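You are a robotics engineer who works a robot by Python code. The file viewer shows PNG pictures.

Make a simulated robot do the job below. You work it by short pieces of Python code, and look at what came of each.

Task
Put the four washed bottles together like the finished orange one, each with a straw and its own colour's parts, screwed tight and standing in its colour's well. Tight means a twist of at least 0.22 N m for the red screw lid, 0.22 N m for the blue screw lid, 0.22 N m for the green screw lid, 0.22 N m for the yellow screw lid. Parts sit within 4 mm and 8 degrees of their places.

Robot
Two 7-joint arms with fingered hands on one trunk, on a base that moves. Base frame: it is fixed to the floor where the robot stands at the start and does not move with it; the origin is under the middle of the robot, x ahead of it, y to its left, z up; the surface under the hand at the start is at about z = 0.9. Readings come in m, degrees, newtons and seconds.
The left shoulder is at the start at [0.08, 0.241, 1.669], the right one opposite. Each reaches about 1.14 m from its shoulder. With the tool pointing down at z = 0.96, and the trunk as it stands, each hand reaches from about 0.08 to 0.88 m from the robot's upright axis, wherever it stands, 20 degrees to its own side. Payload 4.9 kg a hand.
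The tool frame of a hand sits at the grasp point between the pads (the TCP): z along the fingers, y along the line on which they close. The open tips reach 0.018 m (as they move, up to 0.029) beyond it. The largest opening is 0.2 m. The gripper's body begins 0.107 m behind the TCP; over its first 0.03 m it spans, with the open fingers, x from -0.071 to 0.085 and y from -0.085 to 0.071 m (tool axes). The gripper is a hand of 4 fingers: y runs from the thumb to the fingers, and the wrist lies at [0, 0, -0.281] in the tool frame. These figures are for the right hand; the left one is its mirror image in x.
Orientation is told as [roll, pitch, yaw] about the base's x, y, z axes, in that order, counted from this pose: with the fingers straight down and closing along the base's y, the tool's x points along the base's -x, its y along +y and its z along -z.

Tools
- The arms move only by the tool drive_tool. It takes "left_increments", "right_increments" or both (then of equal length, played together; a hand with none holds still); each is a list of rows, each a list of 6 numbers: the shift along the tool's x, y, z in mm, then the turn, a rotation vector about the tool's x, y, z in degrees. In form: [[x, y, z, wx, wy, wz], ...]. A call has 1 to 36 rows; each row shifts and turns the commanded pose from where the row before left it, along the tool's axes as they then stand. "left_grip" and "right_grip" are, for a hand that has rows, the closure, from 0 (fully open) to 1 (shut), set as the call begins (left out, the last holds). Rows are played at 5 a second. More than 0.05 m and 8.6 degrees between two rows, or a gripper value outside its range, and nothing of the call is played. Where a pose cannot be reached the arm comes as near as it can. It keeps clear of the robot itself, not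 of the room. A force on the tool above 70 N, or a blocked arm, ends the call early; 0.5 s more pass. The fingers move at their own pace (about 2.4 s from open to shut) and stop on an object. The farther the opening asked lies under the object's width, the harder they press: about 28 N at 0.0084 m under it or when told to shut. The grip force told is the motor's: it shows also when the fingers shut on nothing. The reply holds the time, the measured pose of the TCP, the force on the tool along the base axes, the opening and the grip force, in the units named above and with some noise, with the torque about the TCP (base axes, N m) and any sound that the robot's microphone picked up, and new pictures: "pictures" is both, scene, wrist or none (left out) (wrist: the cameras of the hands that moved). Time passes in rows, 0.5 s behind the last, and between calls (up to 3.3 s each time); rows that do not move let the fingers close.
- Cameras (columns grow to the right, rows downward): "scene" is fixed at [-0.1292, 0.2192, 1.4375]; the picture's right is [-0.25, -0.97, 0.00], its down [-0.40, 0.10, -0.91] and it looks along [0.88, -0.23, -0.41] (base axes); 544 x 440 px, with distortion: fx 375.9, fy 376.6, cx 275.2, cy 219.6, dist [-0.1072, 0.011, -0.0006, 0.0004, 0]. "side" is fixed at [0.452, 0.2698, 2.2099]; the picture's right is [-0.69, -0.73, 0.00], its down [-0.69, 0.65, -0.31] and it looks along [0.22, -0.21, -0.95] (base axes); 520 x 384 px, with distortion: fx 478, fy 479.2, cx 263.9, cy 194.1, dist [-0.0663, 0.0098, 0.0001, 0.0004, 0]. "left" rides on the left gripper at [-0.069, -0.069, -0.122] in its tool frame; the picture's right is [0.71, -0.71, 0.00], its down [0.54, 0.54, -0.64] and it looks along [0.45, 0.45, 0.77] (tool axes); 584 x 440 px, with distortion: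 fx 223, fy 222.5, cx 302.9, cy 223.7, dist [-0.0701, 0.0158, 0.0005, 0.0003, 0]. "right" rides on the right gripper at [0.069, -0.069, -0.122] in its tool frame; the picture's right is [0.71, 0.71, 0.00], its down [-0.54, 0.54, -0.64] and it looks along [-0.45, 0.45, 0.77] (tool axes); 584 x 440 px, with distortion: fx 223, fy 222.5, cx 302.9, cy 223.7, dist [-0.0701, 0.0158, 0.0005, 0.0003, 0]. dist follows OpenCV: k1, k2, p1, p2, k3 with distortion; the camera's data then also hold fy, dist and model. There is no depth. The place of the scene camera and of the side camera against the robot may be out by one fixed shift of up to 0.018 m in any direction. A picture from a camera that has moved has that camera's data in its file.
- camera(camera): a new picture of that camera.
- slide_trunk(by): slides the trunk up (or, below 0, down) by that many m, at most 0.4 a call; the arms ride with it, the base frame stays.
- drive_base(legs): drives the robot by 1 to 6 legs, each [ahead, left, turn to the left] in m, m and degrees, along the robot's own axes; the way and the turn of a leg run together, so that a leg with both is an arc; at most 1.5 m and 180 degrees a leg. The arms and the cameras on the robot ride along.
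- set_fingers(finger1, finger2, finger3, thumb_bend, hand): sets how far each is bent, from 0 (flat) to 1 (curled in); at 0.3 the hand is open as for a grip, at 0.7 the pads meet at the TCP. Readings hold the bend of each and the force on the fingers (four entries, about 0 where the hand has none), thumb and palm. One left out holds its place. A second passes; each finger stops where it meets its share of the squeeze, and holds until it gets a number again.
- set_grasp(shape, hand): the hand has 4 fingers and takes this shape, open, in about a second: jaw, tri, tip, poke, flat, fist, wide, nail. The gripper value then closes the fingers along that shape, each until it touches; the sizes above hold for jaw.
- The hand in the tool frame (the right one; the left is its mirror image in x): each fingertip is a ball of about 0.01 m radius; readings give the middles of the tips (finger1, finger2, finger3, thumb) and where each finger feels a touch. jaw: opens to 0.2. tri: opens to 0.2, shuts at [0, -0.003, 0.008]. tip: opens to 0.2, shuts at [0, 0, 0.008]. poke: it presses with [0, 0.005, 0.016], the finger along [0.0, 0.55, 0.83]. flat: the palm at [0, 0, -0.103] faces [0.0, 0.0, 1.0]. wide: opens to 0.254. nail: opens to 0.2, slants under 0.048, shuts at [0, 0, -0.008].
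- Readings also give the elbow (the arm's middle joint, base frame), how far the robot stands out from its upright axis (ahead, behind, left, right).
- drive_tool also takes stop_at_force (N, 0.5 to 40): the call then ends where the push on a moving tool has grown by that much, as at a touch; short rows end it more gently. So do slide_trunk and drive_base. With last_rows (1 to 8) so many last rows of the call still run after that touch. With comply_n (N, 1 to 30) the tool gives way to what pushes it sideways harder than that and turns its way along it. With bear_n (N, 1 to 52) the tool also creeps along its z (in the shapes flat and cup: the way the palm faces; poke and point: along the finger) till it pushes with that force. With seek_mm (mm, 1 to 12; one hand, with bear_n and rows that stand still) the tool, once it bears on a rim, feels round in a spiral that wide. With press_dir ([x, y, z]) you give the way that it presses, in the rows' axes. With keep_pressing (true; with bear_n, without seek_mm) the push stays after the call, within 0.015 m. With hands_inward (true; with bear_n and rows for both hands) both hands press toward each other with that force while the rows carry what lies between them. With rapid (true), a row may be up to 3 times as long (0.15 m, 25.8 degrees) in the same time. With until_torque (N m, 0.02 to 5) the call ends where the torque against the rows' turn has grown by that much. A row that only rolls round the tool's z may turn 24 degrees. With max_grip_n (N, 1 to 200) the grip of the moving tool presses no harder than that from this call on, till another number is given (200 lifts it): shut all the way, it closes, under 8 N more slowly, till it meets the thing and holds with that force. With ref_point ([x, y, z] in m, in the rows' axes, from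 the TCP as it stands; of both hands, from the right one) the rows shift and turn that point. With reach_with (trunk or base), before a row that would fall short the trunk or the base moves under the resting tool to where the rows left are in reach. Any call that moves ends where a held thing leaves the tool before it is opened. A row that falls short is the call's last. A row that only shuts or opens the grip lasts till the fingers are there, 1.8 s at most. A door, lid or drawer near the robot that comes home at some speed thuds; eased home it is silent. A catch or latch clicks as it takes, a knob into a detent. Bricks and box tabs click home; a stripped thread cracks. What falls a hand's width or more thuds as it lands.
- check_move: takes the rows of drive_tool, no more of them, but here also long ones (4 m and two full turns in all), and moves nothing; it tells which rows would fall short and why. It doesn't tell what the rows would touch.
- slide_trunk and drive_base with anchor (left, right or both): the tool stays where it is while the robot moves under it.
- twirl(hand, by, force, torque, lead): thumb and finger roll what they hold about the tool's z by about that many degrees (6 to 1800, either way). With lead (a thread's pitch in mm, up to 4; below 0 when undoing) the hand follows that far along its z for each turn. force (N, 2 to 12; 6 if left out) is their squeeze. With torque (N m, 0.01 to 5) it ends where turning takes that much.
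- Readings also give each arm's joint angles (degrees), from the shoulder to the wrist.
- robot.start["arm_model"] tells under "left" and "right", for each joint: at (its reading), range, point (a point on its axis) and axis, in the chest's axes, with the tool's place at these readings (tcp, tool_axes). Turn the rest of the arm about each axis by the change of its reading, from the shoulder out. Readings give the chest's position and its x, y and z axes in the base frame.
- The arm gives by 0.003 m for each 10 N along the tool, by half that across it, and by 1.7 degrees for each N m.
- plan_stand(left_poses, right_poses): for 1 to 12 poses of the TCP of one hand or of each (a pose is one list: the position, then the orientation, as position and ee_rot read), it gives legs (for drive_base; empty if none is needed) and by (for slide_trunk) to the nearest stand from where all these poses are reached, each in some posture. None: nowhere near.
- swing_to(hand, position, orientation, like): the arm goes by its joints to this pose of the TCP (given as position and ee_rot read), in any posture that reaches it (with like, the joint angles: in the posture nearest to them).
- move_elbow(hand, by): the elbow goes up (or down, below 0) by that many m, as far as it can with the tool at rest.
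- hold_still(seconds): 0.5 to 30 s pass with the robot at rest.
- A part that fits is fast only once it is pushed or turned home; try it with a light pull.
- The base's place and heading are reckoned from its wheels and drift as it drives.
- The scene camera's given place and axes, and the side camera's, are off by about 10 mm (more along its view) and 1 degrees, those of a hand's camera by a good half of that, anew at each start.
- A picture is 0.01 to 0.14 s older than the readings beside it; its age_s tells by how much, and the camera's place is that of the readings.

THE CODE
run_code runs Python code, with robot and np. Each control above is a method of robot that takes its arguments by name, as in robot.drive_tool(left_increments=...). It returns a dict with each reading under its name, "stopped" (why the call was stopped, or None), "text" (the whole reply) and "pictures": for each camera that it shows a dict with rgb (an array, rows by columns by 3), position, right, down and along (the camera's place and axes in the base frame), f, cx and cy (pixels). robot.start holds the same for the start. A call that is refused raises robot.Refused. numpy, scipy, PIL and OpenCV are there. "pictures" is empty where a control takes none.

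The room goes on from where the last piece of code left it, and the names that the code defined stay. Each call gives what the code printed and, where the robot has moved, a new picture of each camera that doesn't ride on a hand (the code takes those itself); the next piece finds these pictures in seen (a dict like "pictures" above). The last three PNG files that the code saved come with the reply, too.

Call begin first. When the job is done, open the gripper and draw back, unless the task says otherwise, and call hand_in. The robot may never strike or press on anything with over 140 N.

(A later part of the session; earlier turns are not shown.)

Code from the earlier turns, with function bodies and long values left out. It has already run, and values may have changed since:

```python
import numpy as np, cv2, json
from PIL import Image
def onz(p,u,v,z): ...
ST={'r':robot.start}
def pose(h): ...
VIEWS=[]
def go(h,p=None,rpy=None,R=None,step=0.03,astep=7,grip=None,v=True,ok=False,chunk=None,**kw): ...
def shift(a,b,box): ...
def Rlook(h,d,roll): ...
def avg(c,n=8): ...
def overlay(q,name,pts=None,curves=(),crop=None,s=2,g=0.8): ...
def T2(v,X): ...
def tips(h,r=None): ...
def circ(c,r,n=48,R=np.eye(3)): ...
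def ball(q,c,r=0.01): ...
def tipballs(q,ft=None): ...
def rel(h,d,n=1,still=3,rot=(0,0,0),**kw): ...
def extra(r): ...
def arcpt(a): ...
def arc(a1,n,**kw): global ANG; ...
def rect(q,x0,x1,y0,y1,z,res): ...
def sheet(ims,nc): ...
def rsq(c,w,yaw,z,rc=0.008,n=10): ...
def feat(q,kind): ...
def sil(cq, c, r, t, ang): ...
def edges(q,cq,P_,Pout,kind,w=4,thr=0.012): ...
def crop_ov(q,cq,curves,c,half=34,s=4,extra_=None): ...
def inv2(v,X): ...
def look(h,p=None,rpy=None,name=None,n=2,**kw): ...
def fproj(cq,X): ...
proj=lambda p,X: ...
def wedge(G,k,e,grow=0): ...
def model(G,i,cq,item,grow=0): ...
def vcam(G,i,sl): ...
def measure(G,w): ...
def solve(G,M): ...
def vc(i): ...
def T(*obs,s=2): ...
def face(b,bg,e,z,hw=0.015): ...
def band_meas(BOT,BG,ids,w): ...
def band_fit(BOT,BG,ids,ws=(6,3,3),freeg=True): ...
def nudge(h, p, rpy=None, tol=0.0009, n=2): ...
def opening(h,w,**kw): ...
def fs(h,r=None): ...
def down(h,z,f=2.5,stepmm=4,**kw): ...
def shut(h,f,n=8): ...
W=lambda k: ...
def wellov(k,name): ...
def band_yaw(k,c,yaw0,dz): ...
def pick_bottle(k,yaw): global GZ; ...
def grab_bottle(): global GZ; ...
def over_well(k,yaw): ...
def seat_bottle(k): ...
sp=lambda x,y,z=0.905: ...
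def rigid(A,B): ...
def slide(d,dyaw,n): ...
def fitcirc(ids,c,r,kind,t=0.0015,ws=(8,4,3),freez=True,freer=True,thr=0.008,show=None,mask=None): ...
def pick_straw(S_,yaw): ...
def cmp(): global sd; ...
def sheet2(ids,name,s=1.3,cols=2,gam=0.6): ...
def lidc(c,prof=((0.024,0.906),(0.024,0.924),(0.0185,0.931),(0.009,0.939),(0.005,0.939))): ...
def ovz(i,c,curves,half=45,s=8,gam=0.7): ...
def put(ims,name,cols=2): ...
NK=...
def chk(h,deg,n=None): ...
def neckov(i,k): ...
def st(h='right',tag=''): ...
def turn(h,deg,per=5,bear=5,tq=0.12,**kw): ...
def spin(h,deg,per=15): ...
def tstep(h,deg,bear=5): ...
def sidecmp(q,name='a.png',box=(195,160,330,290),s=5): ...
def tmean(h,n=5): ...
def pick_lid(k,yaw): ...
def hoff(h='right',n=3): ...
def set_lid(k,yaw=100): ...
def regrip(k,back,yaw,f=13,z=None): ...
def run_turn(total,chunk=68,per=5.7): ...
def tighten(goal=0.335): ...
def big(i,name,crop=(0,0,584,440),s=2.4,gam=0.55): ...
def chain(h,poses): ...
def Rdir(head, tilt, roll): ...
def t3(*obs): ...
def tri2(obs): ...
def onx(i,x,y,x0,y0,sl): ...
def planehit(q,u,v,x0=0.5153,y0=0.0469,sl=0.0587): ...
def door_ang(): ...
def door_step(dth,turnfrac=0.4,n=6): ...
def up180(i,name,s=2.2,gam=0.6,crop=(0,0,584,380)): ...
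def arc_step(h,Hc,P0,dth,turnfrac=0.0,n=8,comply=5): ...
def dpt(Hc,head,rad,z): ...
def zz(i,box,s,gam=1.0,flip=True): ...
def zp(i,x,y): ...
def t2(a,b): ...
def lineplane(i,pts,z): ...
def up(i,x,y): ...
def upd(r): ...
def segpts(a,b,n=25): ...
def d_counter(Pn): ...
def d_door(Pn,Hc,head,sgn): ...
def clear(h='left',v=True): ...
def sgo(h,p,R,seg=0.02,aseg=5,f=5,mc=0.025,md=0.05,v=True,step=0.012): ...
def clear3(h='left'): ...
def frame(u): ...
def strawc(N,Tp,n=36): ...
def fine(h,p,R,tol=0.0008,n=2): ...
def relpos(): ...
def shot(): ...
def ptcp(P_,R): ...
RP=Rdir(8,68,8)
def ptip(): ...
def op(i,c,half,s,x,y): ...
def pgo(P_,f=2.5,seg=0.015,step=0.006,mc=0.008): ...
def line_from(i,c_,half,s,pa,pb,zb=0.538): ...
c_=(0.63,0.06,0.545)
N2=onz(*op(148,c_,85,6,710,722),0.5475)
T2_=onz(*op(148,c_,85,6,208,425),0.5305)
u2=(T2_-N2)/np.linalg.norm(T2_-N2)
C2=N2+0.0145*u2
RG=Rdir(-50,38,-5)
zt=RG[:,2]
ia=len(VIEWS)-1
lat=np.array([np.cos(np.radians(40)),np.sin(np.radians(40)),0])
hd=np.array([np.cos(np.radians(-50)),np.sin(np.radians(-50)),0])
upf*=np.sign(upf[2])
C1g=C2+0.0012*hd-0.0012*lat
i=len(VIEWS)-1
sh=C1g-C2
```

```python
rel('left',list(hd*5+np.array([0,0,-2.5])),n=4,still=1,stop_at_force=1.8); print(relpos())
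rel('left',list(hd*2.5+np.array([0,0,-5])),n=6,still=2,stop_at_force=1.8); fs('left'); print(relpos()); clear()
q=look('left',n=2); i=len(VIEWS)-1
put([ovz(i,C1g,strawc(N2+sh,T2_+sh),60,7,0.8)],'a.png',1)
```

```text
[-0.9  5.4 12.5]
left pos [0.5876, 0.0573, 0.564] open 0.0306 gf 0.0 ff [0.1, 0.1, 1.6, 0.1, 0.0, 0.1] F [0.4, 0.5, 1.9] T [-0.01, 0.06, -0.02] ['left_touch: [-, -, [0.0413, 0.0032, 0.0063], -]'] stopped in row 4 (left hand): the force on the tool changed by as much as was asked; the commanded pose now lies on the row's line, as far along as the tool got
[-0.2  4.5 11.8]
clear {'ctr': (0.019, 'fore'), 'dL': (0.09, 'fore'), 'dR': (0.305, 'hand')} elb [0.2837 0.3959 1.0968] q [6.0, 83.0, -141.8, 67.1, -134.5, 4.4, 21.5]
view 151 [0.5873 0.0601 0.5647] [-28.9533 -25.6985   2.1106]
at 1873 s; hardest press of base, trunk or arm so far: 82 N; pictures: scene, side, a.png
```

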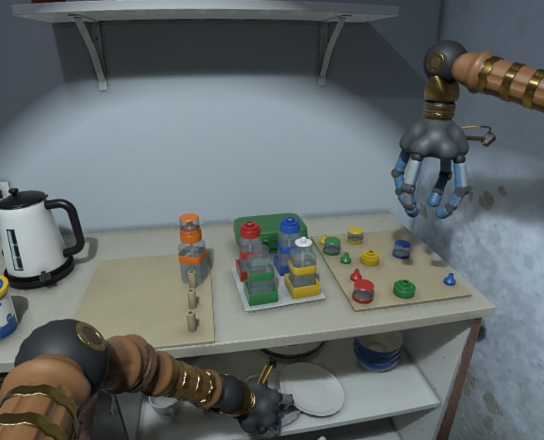

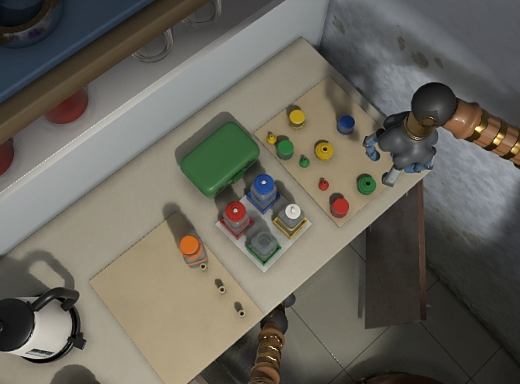

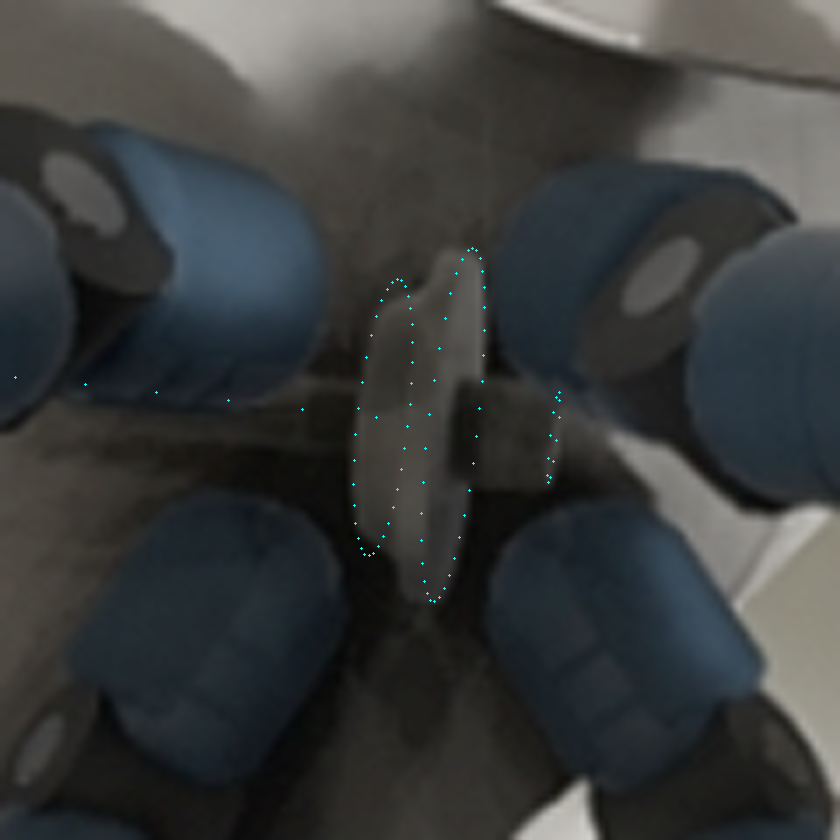

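```python
upd(robot.move_elbow(hand='left',by=-0.03)); clear()
p=pose('left')[0]; RG=Rdir(-50,36,-5); zt=RG[:,2]; upf=np.cross(zt,lat); upf*=np.sign(upf[2])
go('left',p+[0,0,0.0005]+0.002*hd,R=RG,v=False,stop_at_force=2); print(relpos()); clear()
opening('left',0.026,max_grip_n=3); fs('left')
rel('left',[0,0,-4.5],n=5,still=2,stop_at_force=1.8); fs('left'); print(relpos()); clear()
q=look('left',n=2); i=len(VIEWS)-1
put([ovz(i,C1g,strawc(N2+sh,T2_+sh),60,7,0.8)],'a.png',1)
```

```text
clear {'ctr': (0.022, 'fore'), 'dL': (0.065, 'fore'), 'dR': (0.306, 'hand')} elb [0.2734 0.4301 1.0648] q [11.2, 78.1, -131.3, 66.8, -112.2, 10.9, -12.0]
, -100.8, -90.6]
right_elbow: [0.1592, -0.3947, 1.3463]
left joints allow a turn about the tool's z of: [220.0, -240.0]
trunk travel left (down, up): [-0.201, 0.639]
robot x, y, heading: [-0.2362, 0.1304, 0.4]
stands out: [0.881, 0.3, 0.371, 0.61]
chest position: [-0.2267, 0.1284, 1.1832]
chest axes: [[1.0, 0.0075, -0.0056], [-0.0075, 1.0, 0.0015], [0.0056, -0.0015, 1.0]]
hardest press of base, trunk or arm so far: 82 N
stops so far: 4
stopped in row 1 (left hand): the force on the tool changed by as much as was asked; the commanded pose now lies on the row's line, as far along as the tool got
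Traceback (most recent call last):
  File "code201", line 3, in <module>
    go('left',p+[0,0,0.0005]+0.002*hd,R=RG,v=False,stop_at_force=2); print(relpos()); clear()
    ~~^^^^^^^^^^^^^^^^^^^^^^^^^^^^^^^^^^^^^^^^^^^^^^^^^^^^^^^^^^^^^
  File "code15", line 21, in go
    if r['stopped'] and not ok: print(r['text'][-600:]); raise Stop(r['stopped'])
                                                         ^^^^^^^^^^^^^^^^^^^^^^^^
Stop: stopped in row 1 (left hand): the force on the tool changed by as much as was asked; the commanded pose now lies on the row's line, as far along as the tool got
at 1876 s; hardest press of base, trunk or arm so far: 82 N; pictures: scene, side
```

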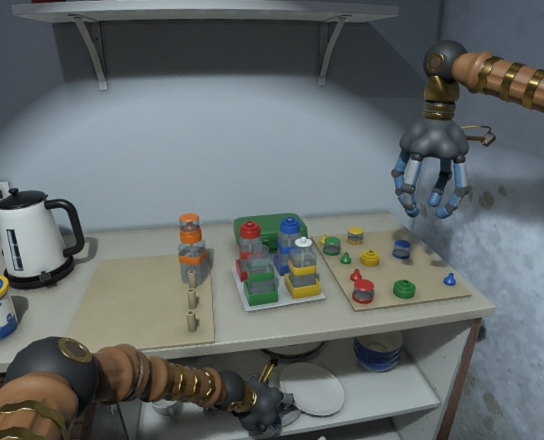

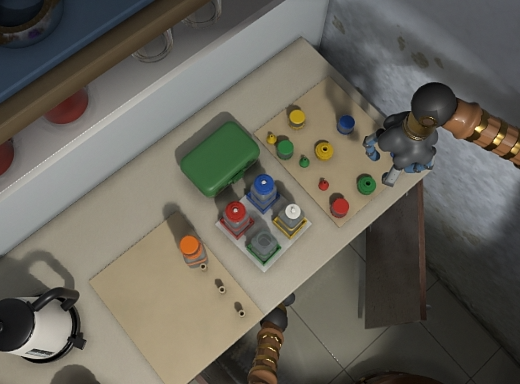

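```python
fs('left'); st('left'); print(relpos(), np.degrees(np.arccos(-pose('left')[1][2,2]))); clear()
q=look('left',n=2); i=len(VIEWS)-1
put([ovz(i,C1g,strawc(N2+sh,T2_+sh),60,7,0.8)],'a.png',1)
```

```text
left pos [0.5903, 0.0584, 0.5639] open 0.031 gf 0.0 ff [0.0, 0.0, 1.1, 0.1, 0.1, 0.0] F [-0.4, 0.3, 0.5] T [-0.01, 0.06, -0.02] ['left_touch: [-, -, [0.0426, 0.0025, 0.0053], -]'] stopped in row 1 (left hand): the force on the tool changed by as much as was asked; the commanded pose now lies on the row's line, as far along as the tool got
 p [0.5903 0.0584 0.5639] rpy [-27.4 -24.8   0.9] F [-0.4, 0.3, 0.5] T [-0.01, 0.06, -0.02] op 0.031 gf 0.0 [] stopped in row 1 (left hand): the force on the tool changed by as much as was asked; the commanded pose now li
[-2.9  4.5 11.3] 36.298980931999914
clear {'ctr': (0.014, 'fore'), 'dL': (0.076, 'fore'), 'dR': (0.307, 'hand')} elb [0.279  0.4151 1.0722] q [9.1, 79.9, -134.1, 65.9, -103.1, 10.1, -17.6]
view 152 [0.5891 0.0589 0.5628] [-28.0527 -24.9949   1.1616]
at 1877 s; hardest press of base, trunk or arm so far: 82 N; pictures: scene, side, a.png
```

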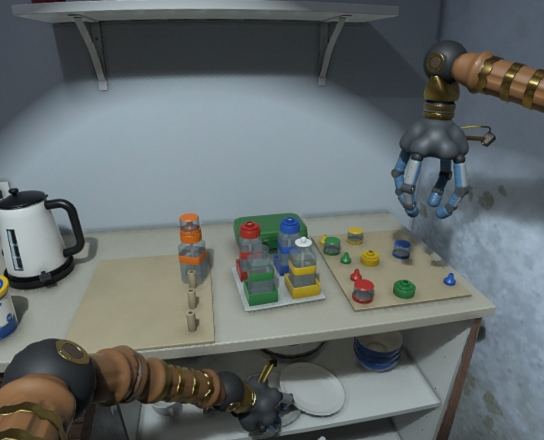

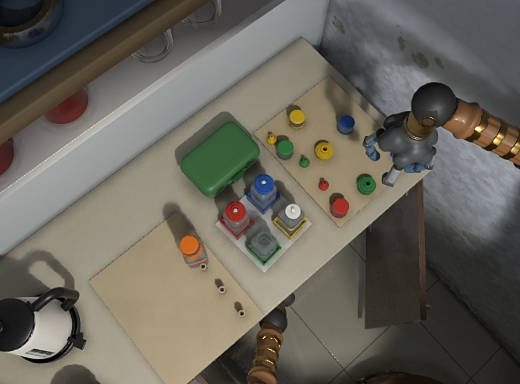

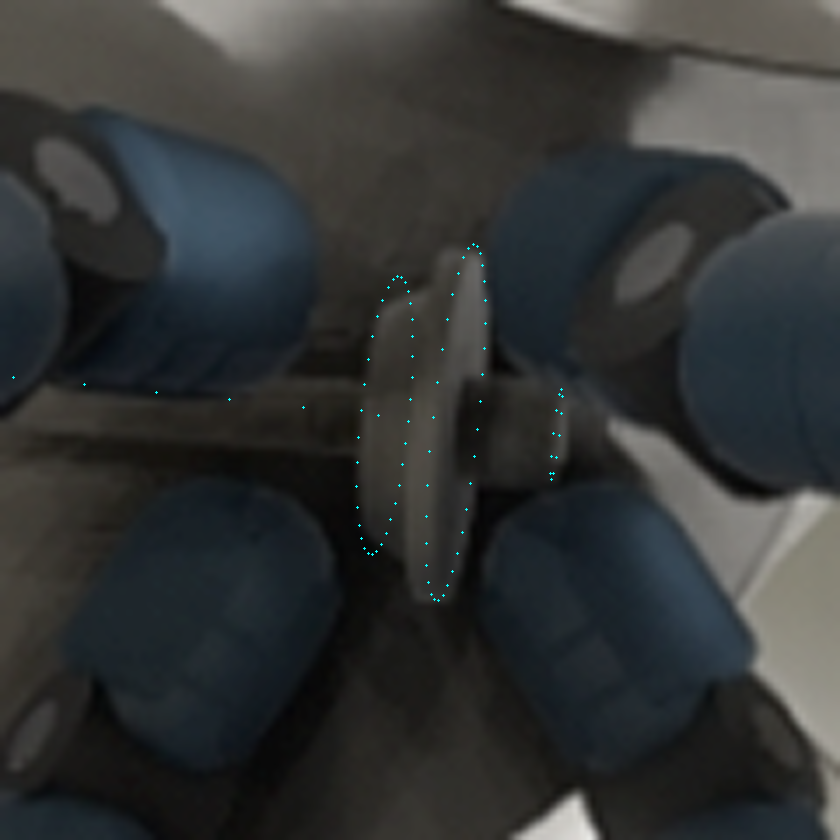

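```python
opening('left',0.0255,max_grip_n=3); fs('left')
rel('left',list(np.array([0,0,-3.5])-0.8*lat),n=4,still=2,stop_at_force=2.0); fs('left'); print(relpos()); clear()
q=look('left',n=2); i=len(VIEWS)-1; ims=[ovz(i,C1g,strawc(N2+sh,T2_+sh),50,7,0.8)]
put(ims,'a.png',1)
```

```text
left pos [0.5876, 0.0575, 0.5644] open 0.025 gf 0.0 ff [0.0, 0.0, 0.1, 0.0, 0.0, 0.0] F [0.04, -0.08, 0.13] T [0.0, -0.02, -0.01] [] None
left pos [0.5868, 0.0571, 0.5611] open 0.0251 gf 0.1 ff [0.0, 0.0, 1.4, 0.0, 0.0, 0.0] F [0.39, -0.6, 2.64] T [0.02, 0.06, -0.02] ['left_touch: [-, -, [0.0402, 0.0033, 0.0039], -]'] stopped in row 6 (left hand): the force on the tool changed by as much as was asked; the commanded pose now lies on the row's line, as far along as the tool got
[0.6 1.9 9.8]
clear {'ctr': (0.022, 'fore'), 'dL': (0.057, 'fore'), 'dR': (0.305, 'hand')} elb [0.2691 0.4367 1.0491] q [12.9, 75.7, -126.4, 66.4, -107.6, 15.0, -21.8]
view 153 [0.5849 0.0568 0.5608] [-28.1204 -24.8867   1.1236]
at 1882 s; hardest press of base, trunk or arm so far: 82 N; pictures: scene, side, a.png
```

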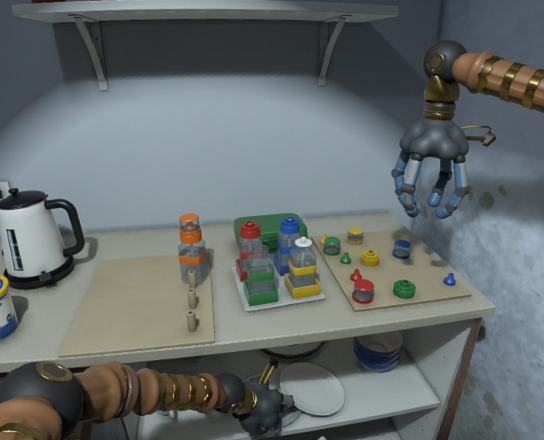

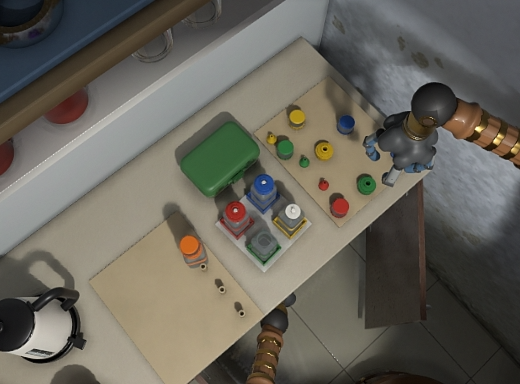

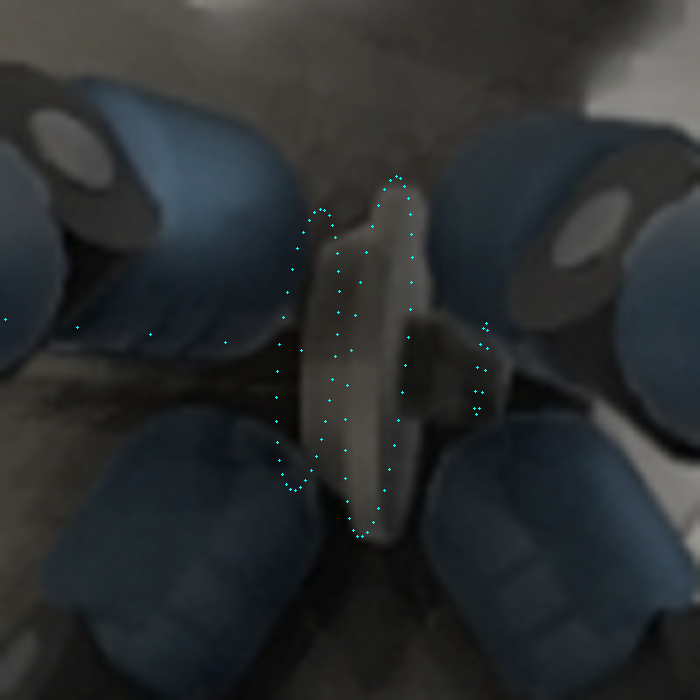

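```python
shut('left',6); print(ST['r']['left_fingertips'])
ff=ST['r']['left_finger forces']; assert ST['r']['left_opening']>0.008 and min(ff[0],ff[1],ff[2],ff[4])>1.5
p=pose('left')[0]
sgo('left',p+[-0.018,0.006,0.018],RG,seg=0.013,mc=0.012,f=None); fs('left')
sgo('left',p+[-0.06,0.0,0.04],RG,seg=0.025,mc=0.012,f=None); fs('left')
q=look('left',n=1); big(len(VIEWS)-1,'a.png',(100,0,480,280),s=3,gam=0.8)
```

```text
left pos [0.5863, 0.0559, 0.5601] open 0.0135 gf 5.9 ff [5.1, 5.3, 5.8, 0.1, 4.3, 0.0] F [0.16, 0.12, -0.05] T [0.02, -0.02, -0.04] ['left_touch: [[-0.0092, -0.0027, 0.0116], [0.003, 0.01, 0.0097], [0.0105, 0.0036, 0.0097], [-0.0034, -0.01, 0.0095]]'] None
[[-0.0171, -0.0001, 0.0081], [-0.0005, 0.0161, 0.0076], [0.0163, -0.0002, 0.0081], [-0.0001, -0.0163, 0.0078]]
[0.5685 0.0621 0.5785] clear {'ctr': (0.021, 'wrist'), 'dL': (0.056, 'fore'), 'dR': (0.294, 'hand')} elb [0.2641 0.4645 1.0543] q [16.6, 76.0, -123.4, 73.1, -117.2, 20.1, -14.6]
left pos [0.5685, 0.0621, 0.5785] open 0.0135 gf 6.1 ff [5.2, 5.3, 5.8, 0.0, 4.2, 0.1] F [0.2, 0.5, -0.9] T [0.03, 0.02, 0.03] ['left_touch: [[-0.0101, -0.0022, 0.0112], [0.0027, 0.0099, 0.0087], [0.0109, 0.0032, 0.0105], [-0.0039, -0.0098, 0.0092]]'] None
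[0.5263 0.0555 0.6   ] clear {'ctr': (0.042, 'wrist'), 'dL': (0.078, 'fore'), 'dR': (0.26, 'hand')} elb [0.2756 0.4711 1.0902] q [16.8, 81.8, -128.4, 83.5, -132.0, 20.8, 6.8]
left pos [0.5263, 0.0555, 0.6] open 0.014 gf 6.4 ff [5.3, 5.6, 6.4, 0.0, 4.6, 0.0] F [-0.1, -0.3, 1.0] T [-0.01, -0.02, 0.01] ['left_touch: [[-0.0098, -0.001, 0.0108], [0.0031, 0.0108, 0.0088], [0.0125, 0.0034, 0.0101], [-0.0043, -0.0103, 0.0092]]'] None
view 154 [0.5258 0.0573 0.5987] [-27.0227 -24.4979   0.7448]
at 1892 s; hardest press of base, trunk or arm so far: 82 N; pictures: scene, side, a.png
```

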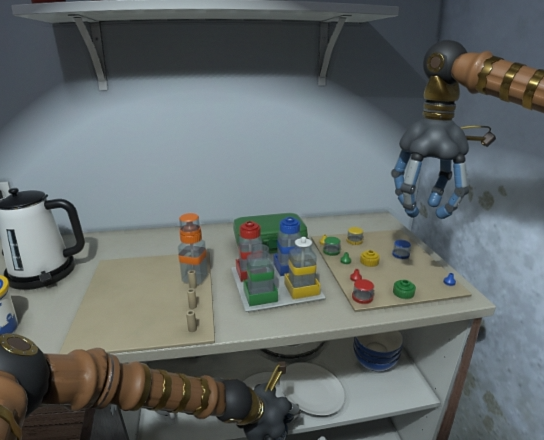

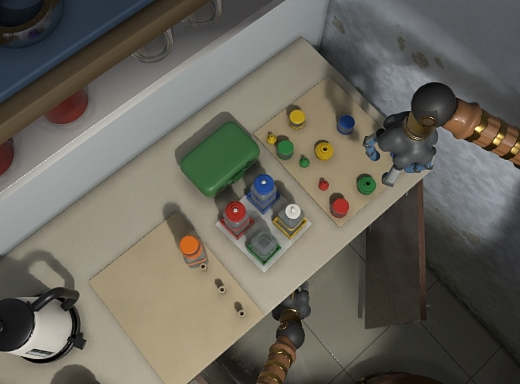

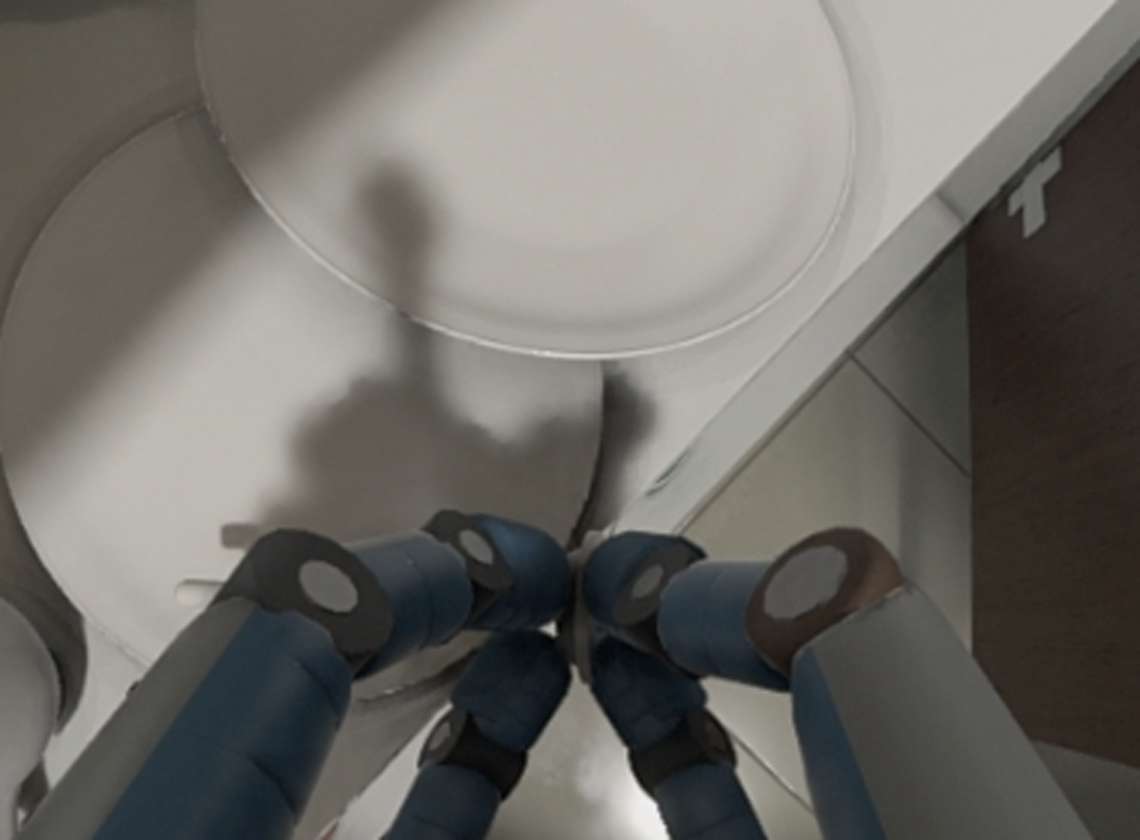

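```python
sgo('left',(0.45,0.04,0.625),RG,f=None,v=False)
sgo('left',(0.35,0.02,0.68),RG,f=None,seg=0.025); fs('left')
r=upd(robot.slide_trunk(by=0.21)); clear()
sgo('left',(0.35,0.0,1.13),Rdir(-30,36,20),f=None,seg=0.06,aseg=10,step=0.02)
r=upd(robot.drive_base(legs=[[0.0,0.13,0]])); print(r['stopped'],r['robot x, y, heading'],pose('left')[0],pose('right')[0]); fs('left')
for head,tilt in ((10,80),(14,85),(16,90)):
    RH=Rdir(head,tilt,head+135); tp=np.r_[NK['g'],1.068]-0.024*RH[:,2]
    seq=[((0.42,0.10,1.2),Rdir(head,55,head+110)),((0.54,0.08,1.2),RH),(tp+[0,0,0.12],RH),(tp,RH)]
    print(head,tilt,chain('left',seq)[:170].replace('\n',' '))
```

```text
[0.3512 0.0194 0.6818] clear {'ctr': (0.124, 'hand'), 'dL': (0.102, 'fore'), 'dR': (0.114, 'hand')} elb [0.2542 0.5258 1.0756] q [25.2, 78.9, -119.8, 115.4, -149.3, 48.7, 21.3]
left pos [0.3512, 0.0194, 0.6818] open 0.0139 gf 5.8 ff [5.2, 5.7, 6.6, 0.0, 4.2, 0.0] F [0.0, 0.0, -0.3] T [0.05, 0.01, 0.0] ['left_touch: [[-0.0111, -0.0026, 0.0103], [0.0029, 0.0104, 0.0091], [0.012, 0.0035, 0.0103], [-0.0033, -0.0095, 0.0091]]'] None
clear {'ctr': (0.12, 'hand'), 'dL': (0.276, 'hand'), 'dR': (0.148, 'hand')} elb [0.251  0.5266 1.2826] q [25.1, 78.8, -119.9, 115.4, -149.5, 48.7, 21.4]
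[0.3497 0.0001 1.1292] clear {'ctr': (0.295, 'hand'), 'dL': (0.44, 'hand'), 'dR': (0.313, 'hand')} elb [0.2768 0.488  1.396 ] q [20.0, 90.6, -95.5, 126.9, -128.6, 78.4, 42.0]
None [-0.2371, 0.2633, 0.3] [0.3501 0.133  1.1291] [ 0.5485 -0.1282  1.361 ]
left pos [0.3501, 0.133, 1.1291] open 0.0148 gf 5.8 ff [5.1, 6.2, 7.5, 0.0, 3.9, 0.0] F [0.7, 0.1, 0.3] T [0.0, 0.02, -0.01] ['left_touch: [[-0.0103, -0.0018, 0.0109], [0.0021, 0.0094, 0.0092], [0.0108, 0.0037, 0.01], [-0.0039, -0.0092, 0.0089]]'] None
10 80 every row is in reach left fingertips at the last pose, as now bent (base frame): [[0.616, 0.084, 1.06], [0.619, 0.062, 1.06], [0.623, 0.063, 1.082], [0.618, 0.085, 1.082
14 85 every row is in reach left fingertips at the last pose, as now bent (base frame): [[0.616, 0.083, 1.058], [0.621, 0.061, 1.058], [0.623, 0.062, 1.081], [0.617, 0.083, 1.0
16 90 every row is in reach left fingertips at the last pose, as now bent (base frame): [[0.616, 0.083, 1.057], [0.623, 0.061, 1.057], [0.623, 0.061, 1.08], [0.616, 0.082, 1.08
at 1911 s; hardest press of base, trunk or arm so far: 82 N; pictures: scene, side
```

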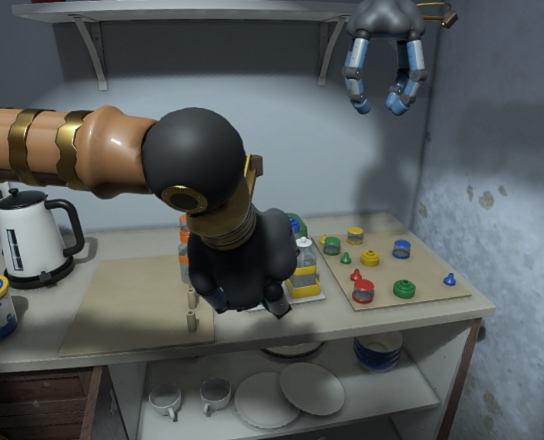

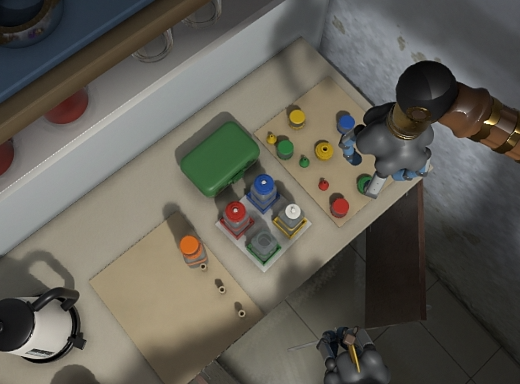

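```python
names=['pose','upd','go','sgo','clear','clear3','chain','Rdir','rel','down','opening','shut','look','cam','avg','tri2','ovz','put','big','zoom','arc_step','dpt','pick_lid','set_lid','neckov','regrip','run_turn','tighten','turn','hoff','fine','nudge','tips','fs','st']
q=look('left',n=3); i=len(VIEWS)-1; print(i); big(i,'l.png',s=2,gam=0.7); fs('left'); st('left'); st('right')
for c in ['scene','side']:
    p=avg(c,3); Image.fromarray(cv2.resize(p['rgb'],None,fx=2,fy=2,interpolation=cv2.INTER_CUBIC)).save(c+'.png')
```

```text
view 155 [0.349  0.1311 1.129 ] [-28.8304 -21.9617  25.7852]
155
left pos [0.3485, 0.1307, 1.1301] open 0.0148 gf 6.4 ff [5.1, 6.1, 7.5, 0.1, 4.0, 0.1] F [-0.1, 0.1, 0.09] T [-0.02, -0.02, -0.03] ['left_touch: [[-0.0101, -0.002, 0.0104], [0.0035, 0.0102, 0.0091], [0.0103, 0.0045, 0.01], [-0.0043, -0.01, 0.0098]]'] None
 p [0.3485 0.1307 1.1301] rpy [-28.8 -22.   25.8] F [0.3, -0.5, -0.2] T [-0.02, -0.02, -0.03] op 0.0148 gf 6.4 [] 
 p [ 0.5467 -0.1315  1.3603] rpy [ 0.2 -0.1 25.1] F [0.8, -0.2, -0.1] T [0.02, -0.01, 0.01] op 0.059 gf 0.0 []
at 1912 s; hardest press of base, trunk or arm so far: 82 N; pictures: scene, side, l.png, scene.png, side.png
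```

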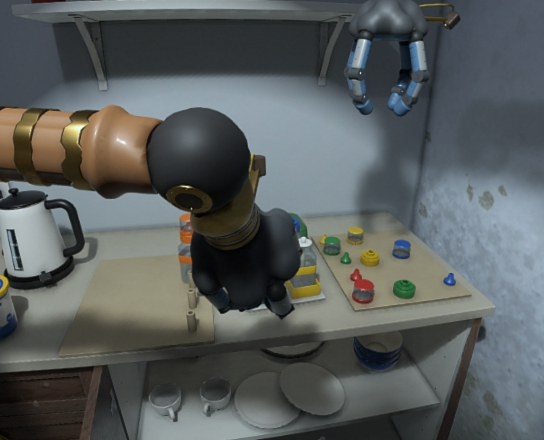

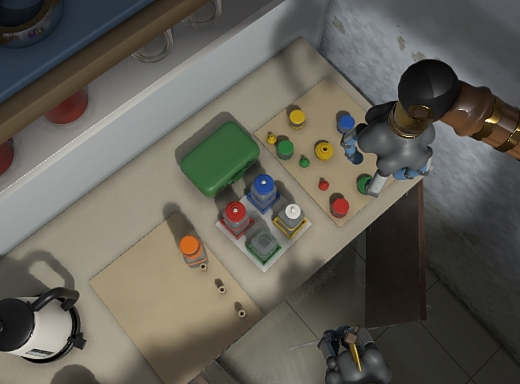

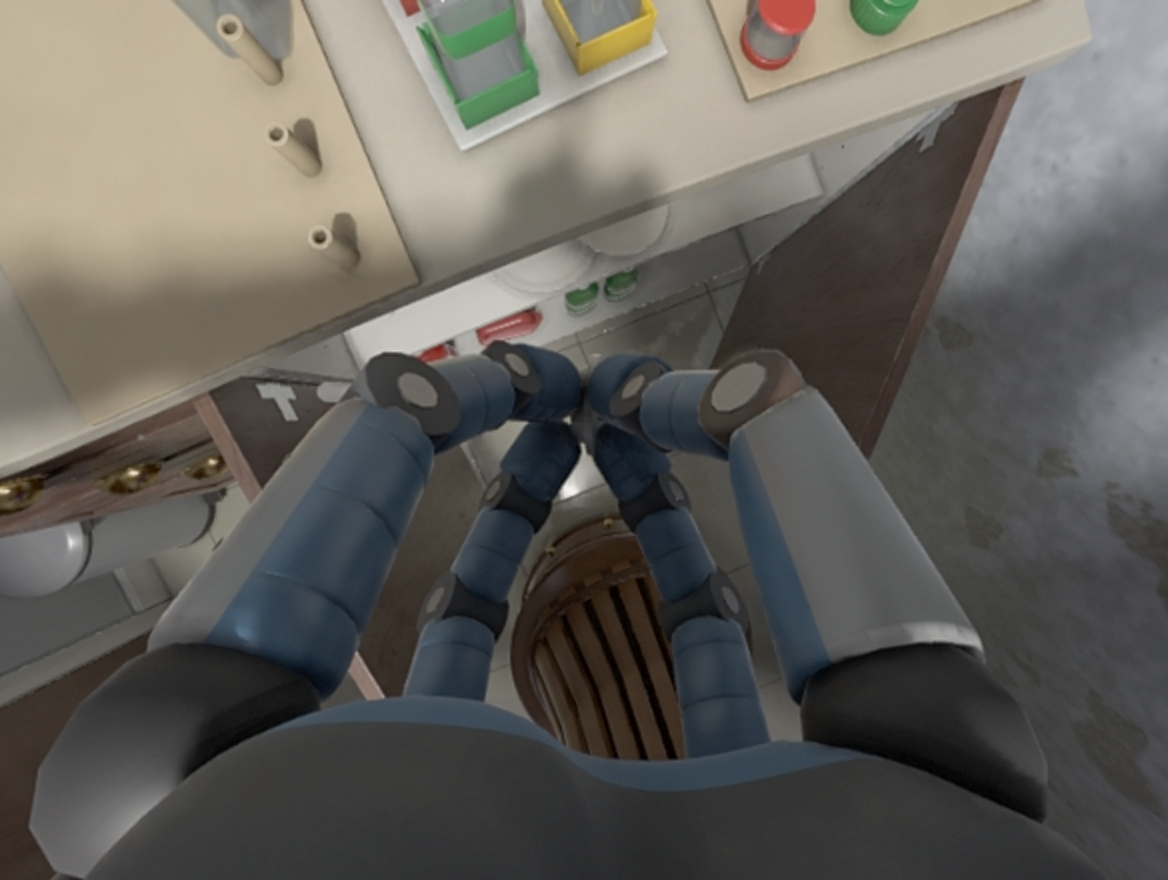

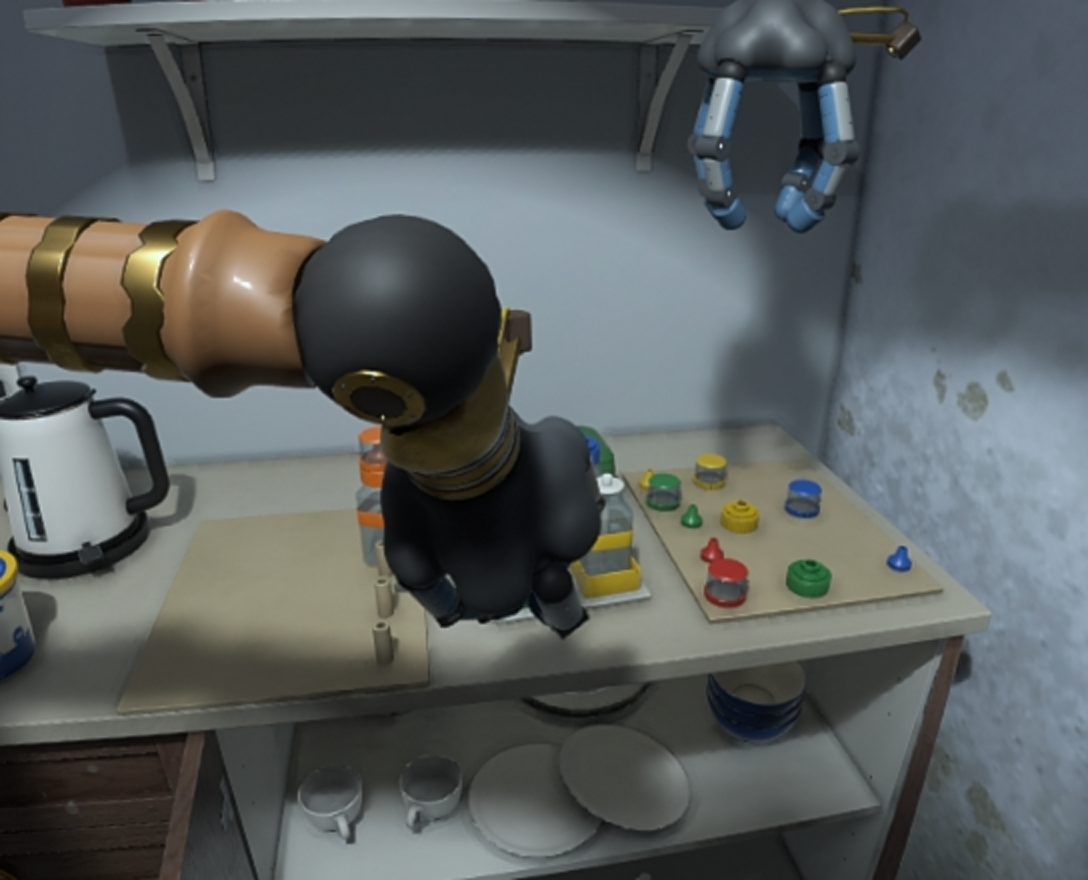

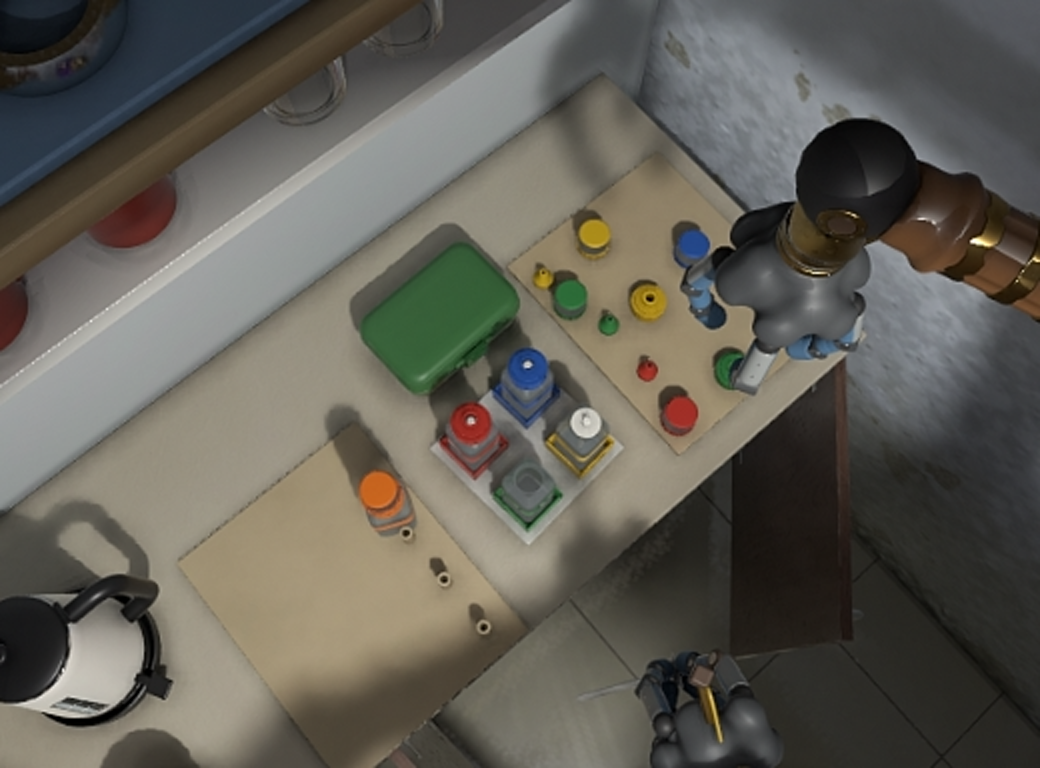

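```python
print(ST['r']['right_elbow'],ST['r']['left_elbow'],ST['r']['left_joint angles'])
go('right',(0.535,-0.30,1.36),(0,0,25),chunk=2)
go('right',(0.52,-0.33,1.22),(0,0,25),chunk=2)
for h_,t_ in ((10,76),(10,80),(14,85)):
    print(chain('left',[((0.42,0.10,1.2),Rdir(h_,55,h_+110)),((0.54,0.08,1.2),Rdir(h_,t_,h_+135)),((0.61,0.07,1.2),Rdir(h_,t_,h_+135)),((0.61,0.07,1.065),Rdir(h_,t_,h_+135))])[:300])
```

```text
[0.1586, -0.2637, 1.5544] [0.2773, 0.6192, 1.3957] [19.9, 90.6, -95.5, 126.8, -128.6, 78.4, 42.0]
right t=1914.9 pos [ 0.534  -0.3008  1.3619] rot [0.2, 0.0, 25.2] F [0.2, -0.2, 0.2] T [-0.01, -0.01, -0.02] open 0.059 gf 0.1 stop None
   elbow [0.1228, -0.2989, 1.5419] out [0.85, 0.3, 0.426, 0.69] q [55.1, 109.0, -85.8, 58.1, 104.5, -103.1, -109.3]
right t=1918.4 pos [ 0.5211 -0.3276  1.2165] rot [-0.4, 0.2, 24.7] F [-0.1, -0.4, -0.3] T [-0.01, -0.01, -0.01] open 0.059 gf 0.1 stop None
   elbow [0.0997, -0.3435, 1.4724] out [0.837, 0.3, 0.426, 0.715] q [60.9, 99.6, -90.3, 68.5, 98.6, -92.9, -106.5]
every row is in reach
left fingertips at the last pose, as now bent (base frame): [[0.614, 0.085, 1.051], [0.618, 0.063, 1.051], [0.623, 0.064, 1.073], [0.619, 0.086, 1.073]]
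every row is in reach
left fingertips at the last pose, as now bent (base frame): [[0.615, 0.085, 1.051], [0.619, 0.063, 1.051], [0.623, 0.064, 1.074], [0.619, 0.086, 1.074]]
every row is in reach
left fingertips at the last pose, as now bent (base frame): [[0.615, 0.086, 1.052], [0.621, 0.064, 1.052], [0.622, 0.064, 1.075], [0.617, 0.086, 1.075]]
at 1918 s; hardest press of base, trunk or arm so far: 82 N; pictures: scene, side
```

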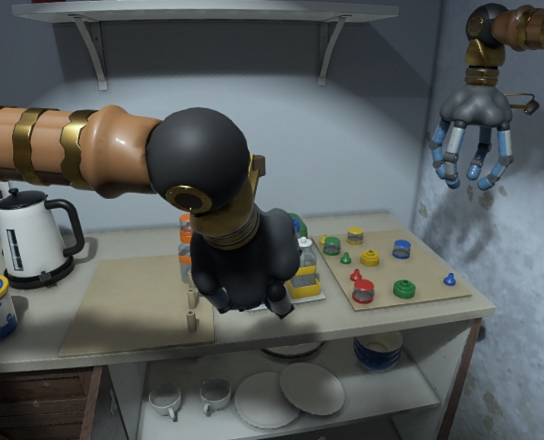

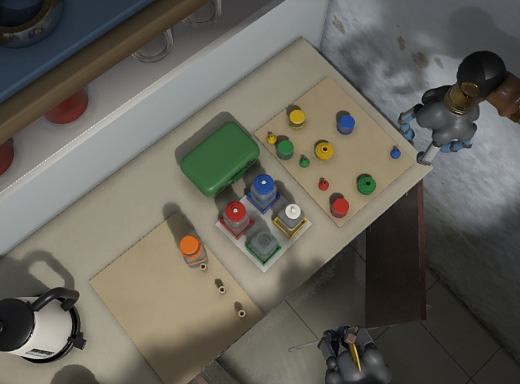

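```python
sgo('left',(0.42,0.10,1.2),Rdir(10,55,120),seg=0.03,aseg=10,f=None); fs('left')
sgo('left',(0.54,0.08,1.2),Rdir(10,78,145),seg=0.03,aseg=8,f=None); fs('left')
ql=look('left',n=4); il=len(VIEWS)-1
qr=look('right',n=4); ir=len(VIEWS)-1
big(il,'l.png',s=2,gam=0.7); big(ir,'r.png',s=2,gam=0.7)
```

```text
[0.4182 0.1    1.1989] clear {'ctr': (0.318, 'hand'), 'dL': (0.436, 'hand'), 'dR': (0.381, 'hand')} elb [0.2842 0.4495 1.4789] q [-1.9, 102.1, -104.0, 111.1, -130.2, 102.7, 142.1]
left pos [0.4182, 0.1, 1.1989] open 0.0144 gf 5.9 ff [4.4, 6.1, 6.9, 0.0, 4.5, 0.1] F [0.0, 0.5, 0.3] T [-0.01, 0.01, 0.01] ['left_touch: [[-0.01, -0.0022, 0.0115], [0.003, 0.0104, 0.0105], [0.0104, 0.0035, 0.0096], [-0.0034, -0.0101, 0.0089]]'] None
[0.541  0.0801 1.2003] clear {'ctr': (0.248, 'hand'), 'dL': (0.421, 'hand'), 'dR': (0.368, 'hand')} elb [0.2839 0.4116 1.4297] q [-7.1, 96.3, -114.1, 94.8, -156.2, 102.4, 163.7]
left pos [0.541, 0.0801, 1.2003] open 0.0145 gf 6.2 ff [4.4, 6.1, 7.0, 0.0, 4.2, 0.0] F [0.6, -0.3, -0.2] T [-0.01, 0.03, -0.01] ['left_touch: [[-0.0106, -0.0012, 0.0114], [0.0033, 0.0096, 0.0095], [0.0118, 0.0043, 0.0097], [-0.0033, -0.0101, 0.009]]'] None
view 156 [0.5406 0.0804 1.2004] [-73.4054  43.723  111.9872]
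view 157 [ 0.5223 -0.3291  1.2149] [-0.3834  0.0638 24.7306]
at 1934 s; hardest press of base, trunk or arm so far: 82 N; pictures: scene, side, l.png, r.png
```

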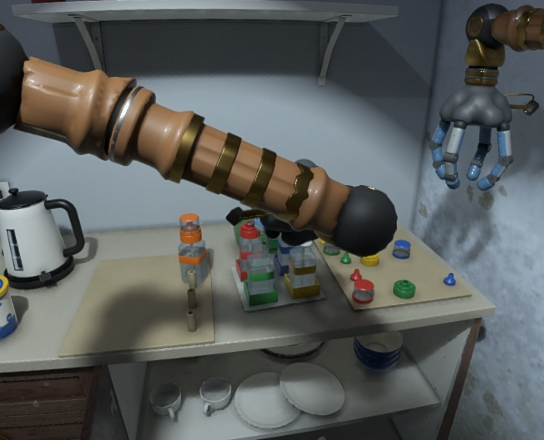

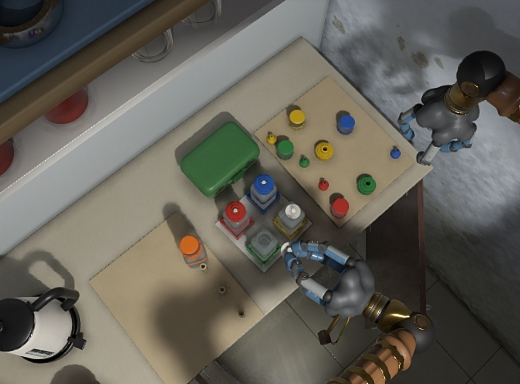

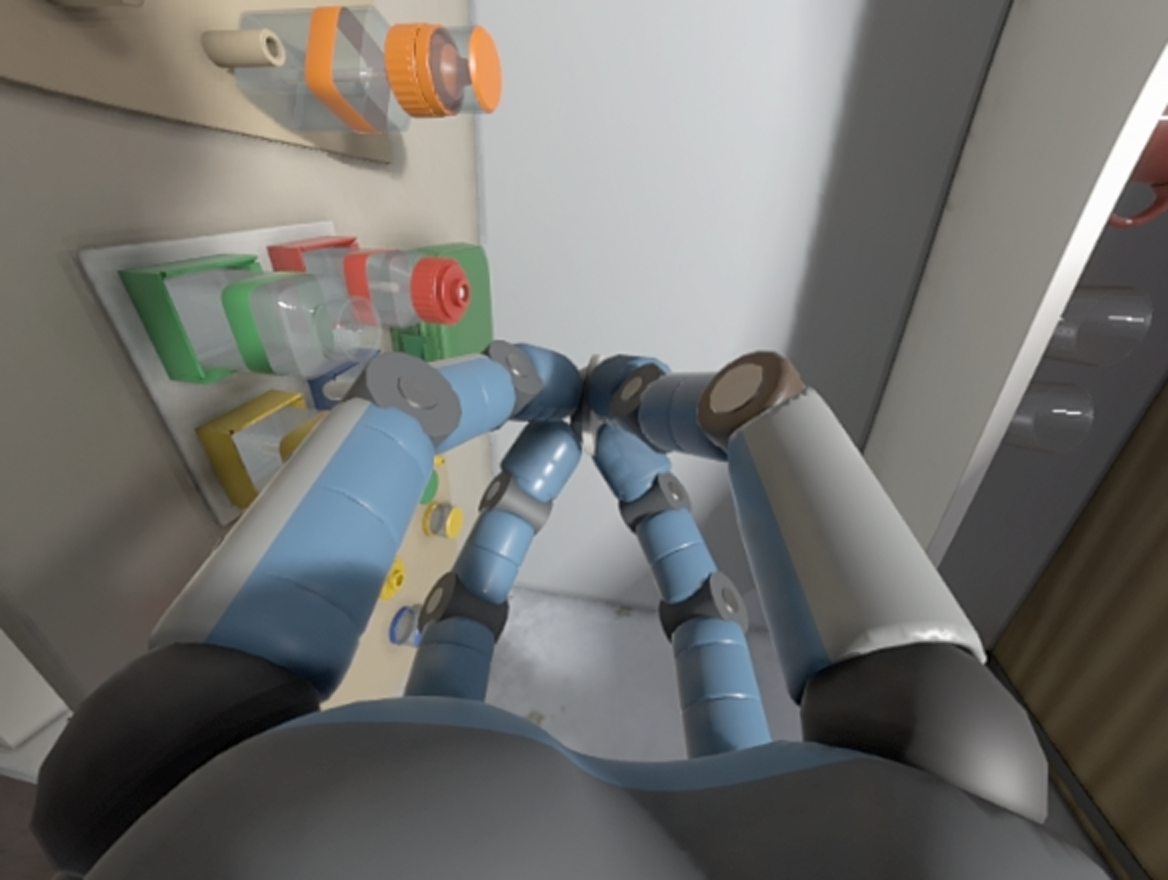

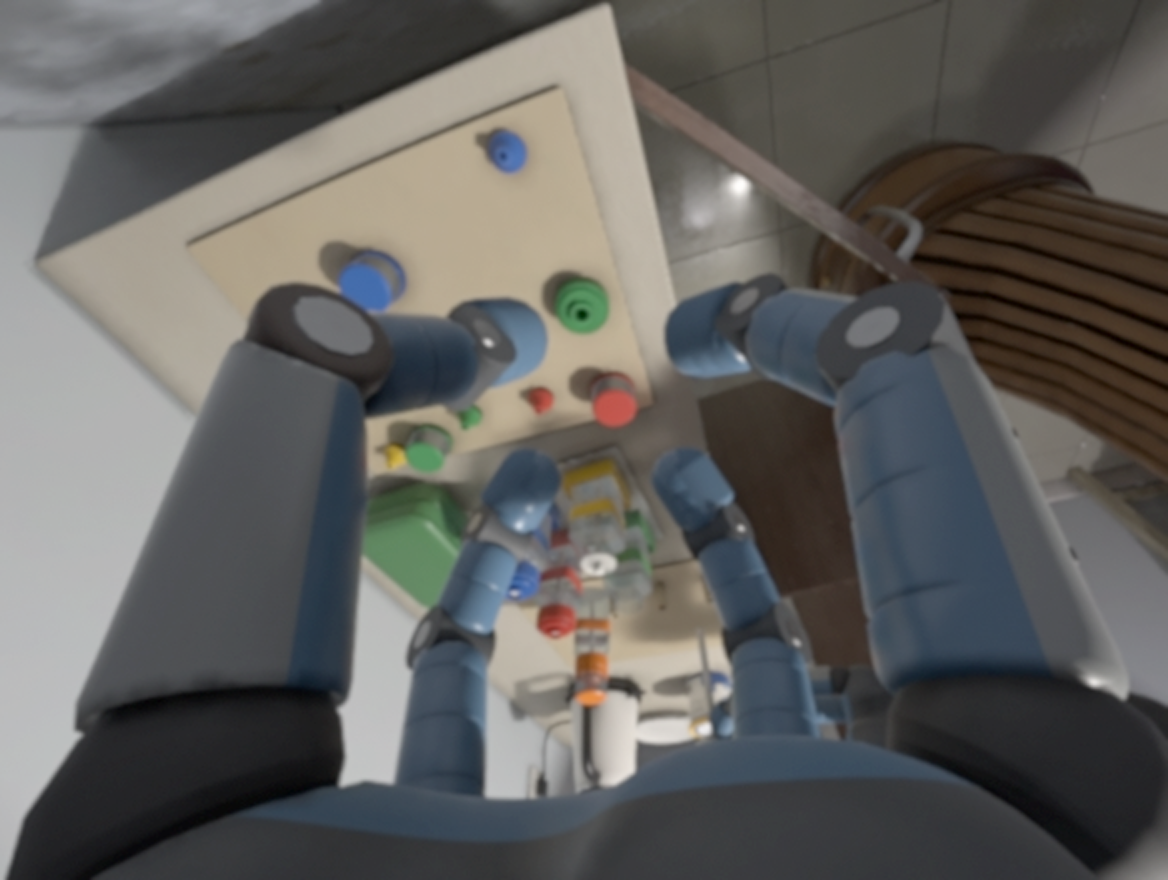

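```python
big(il,'l.png',crop=(140,140,320,240),s=6,gam=0.7); big(ir,'r.png',crop=(290,260,400,380),s=8,gam=0.8)
print(tri2([(VIEWS[il],164,194),(VIEWS[ir],350.5,316)]), tri2([(vc(il),164,194),(vc(ir),350.5,316)]))
```

```text
[0.5541 0.0809 1.0783] [0.5556 0.0792 1.0855]
at 1934 s; hardest press of base, trunk or arm so far: 82 N; pictures: l.png, r.png
```

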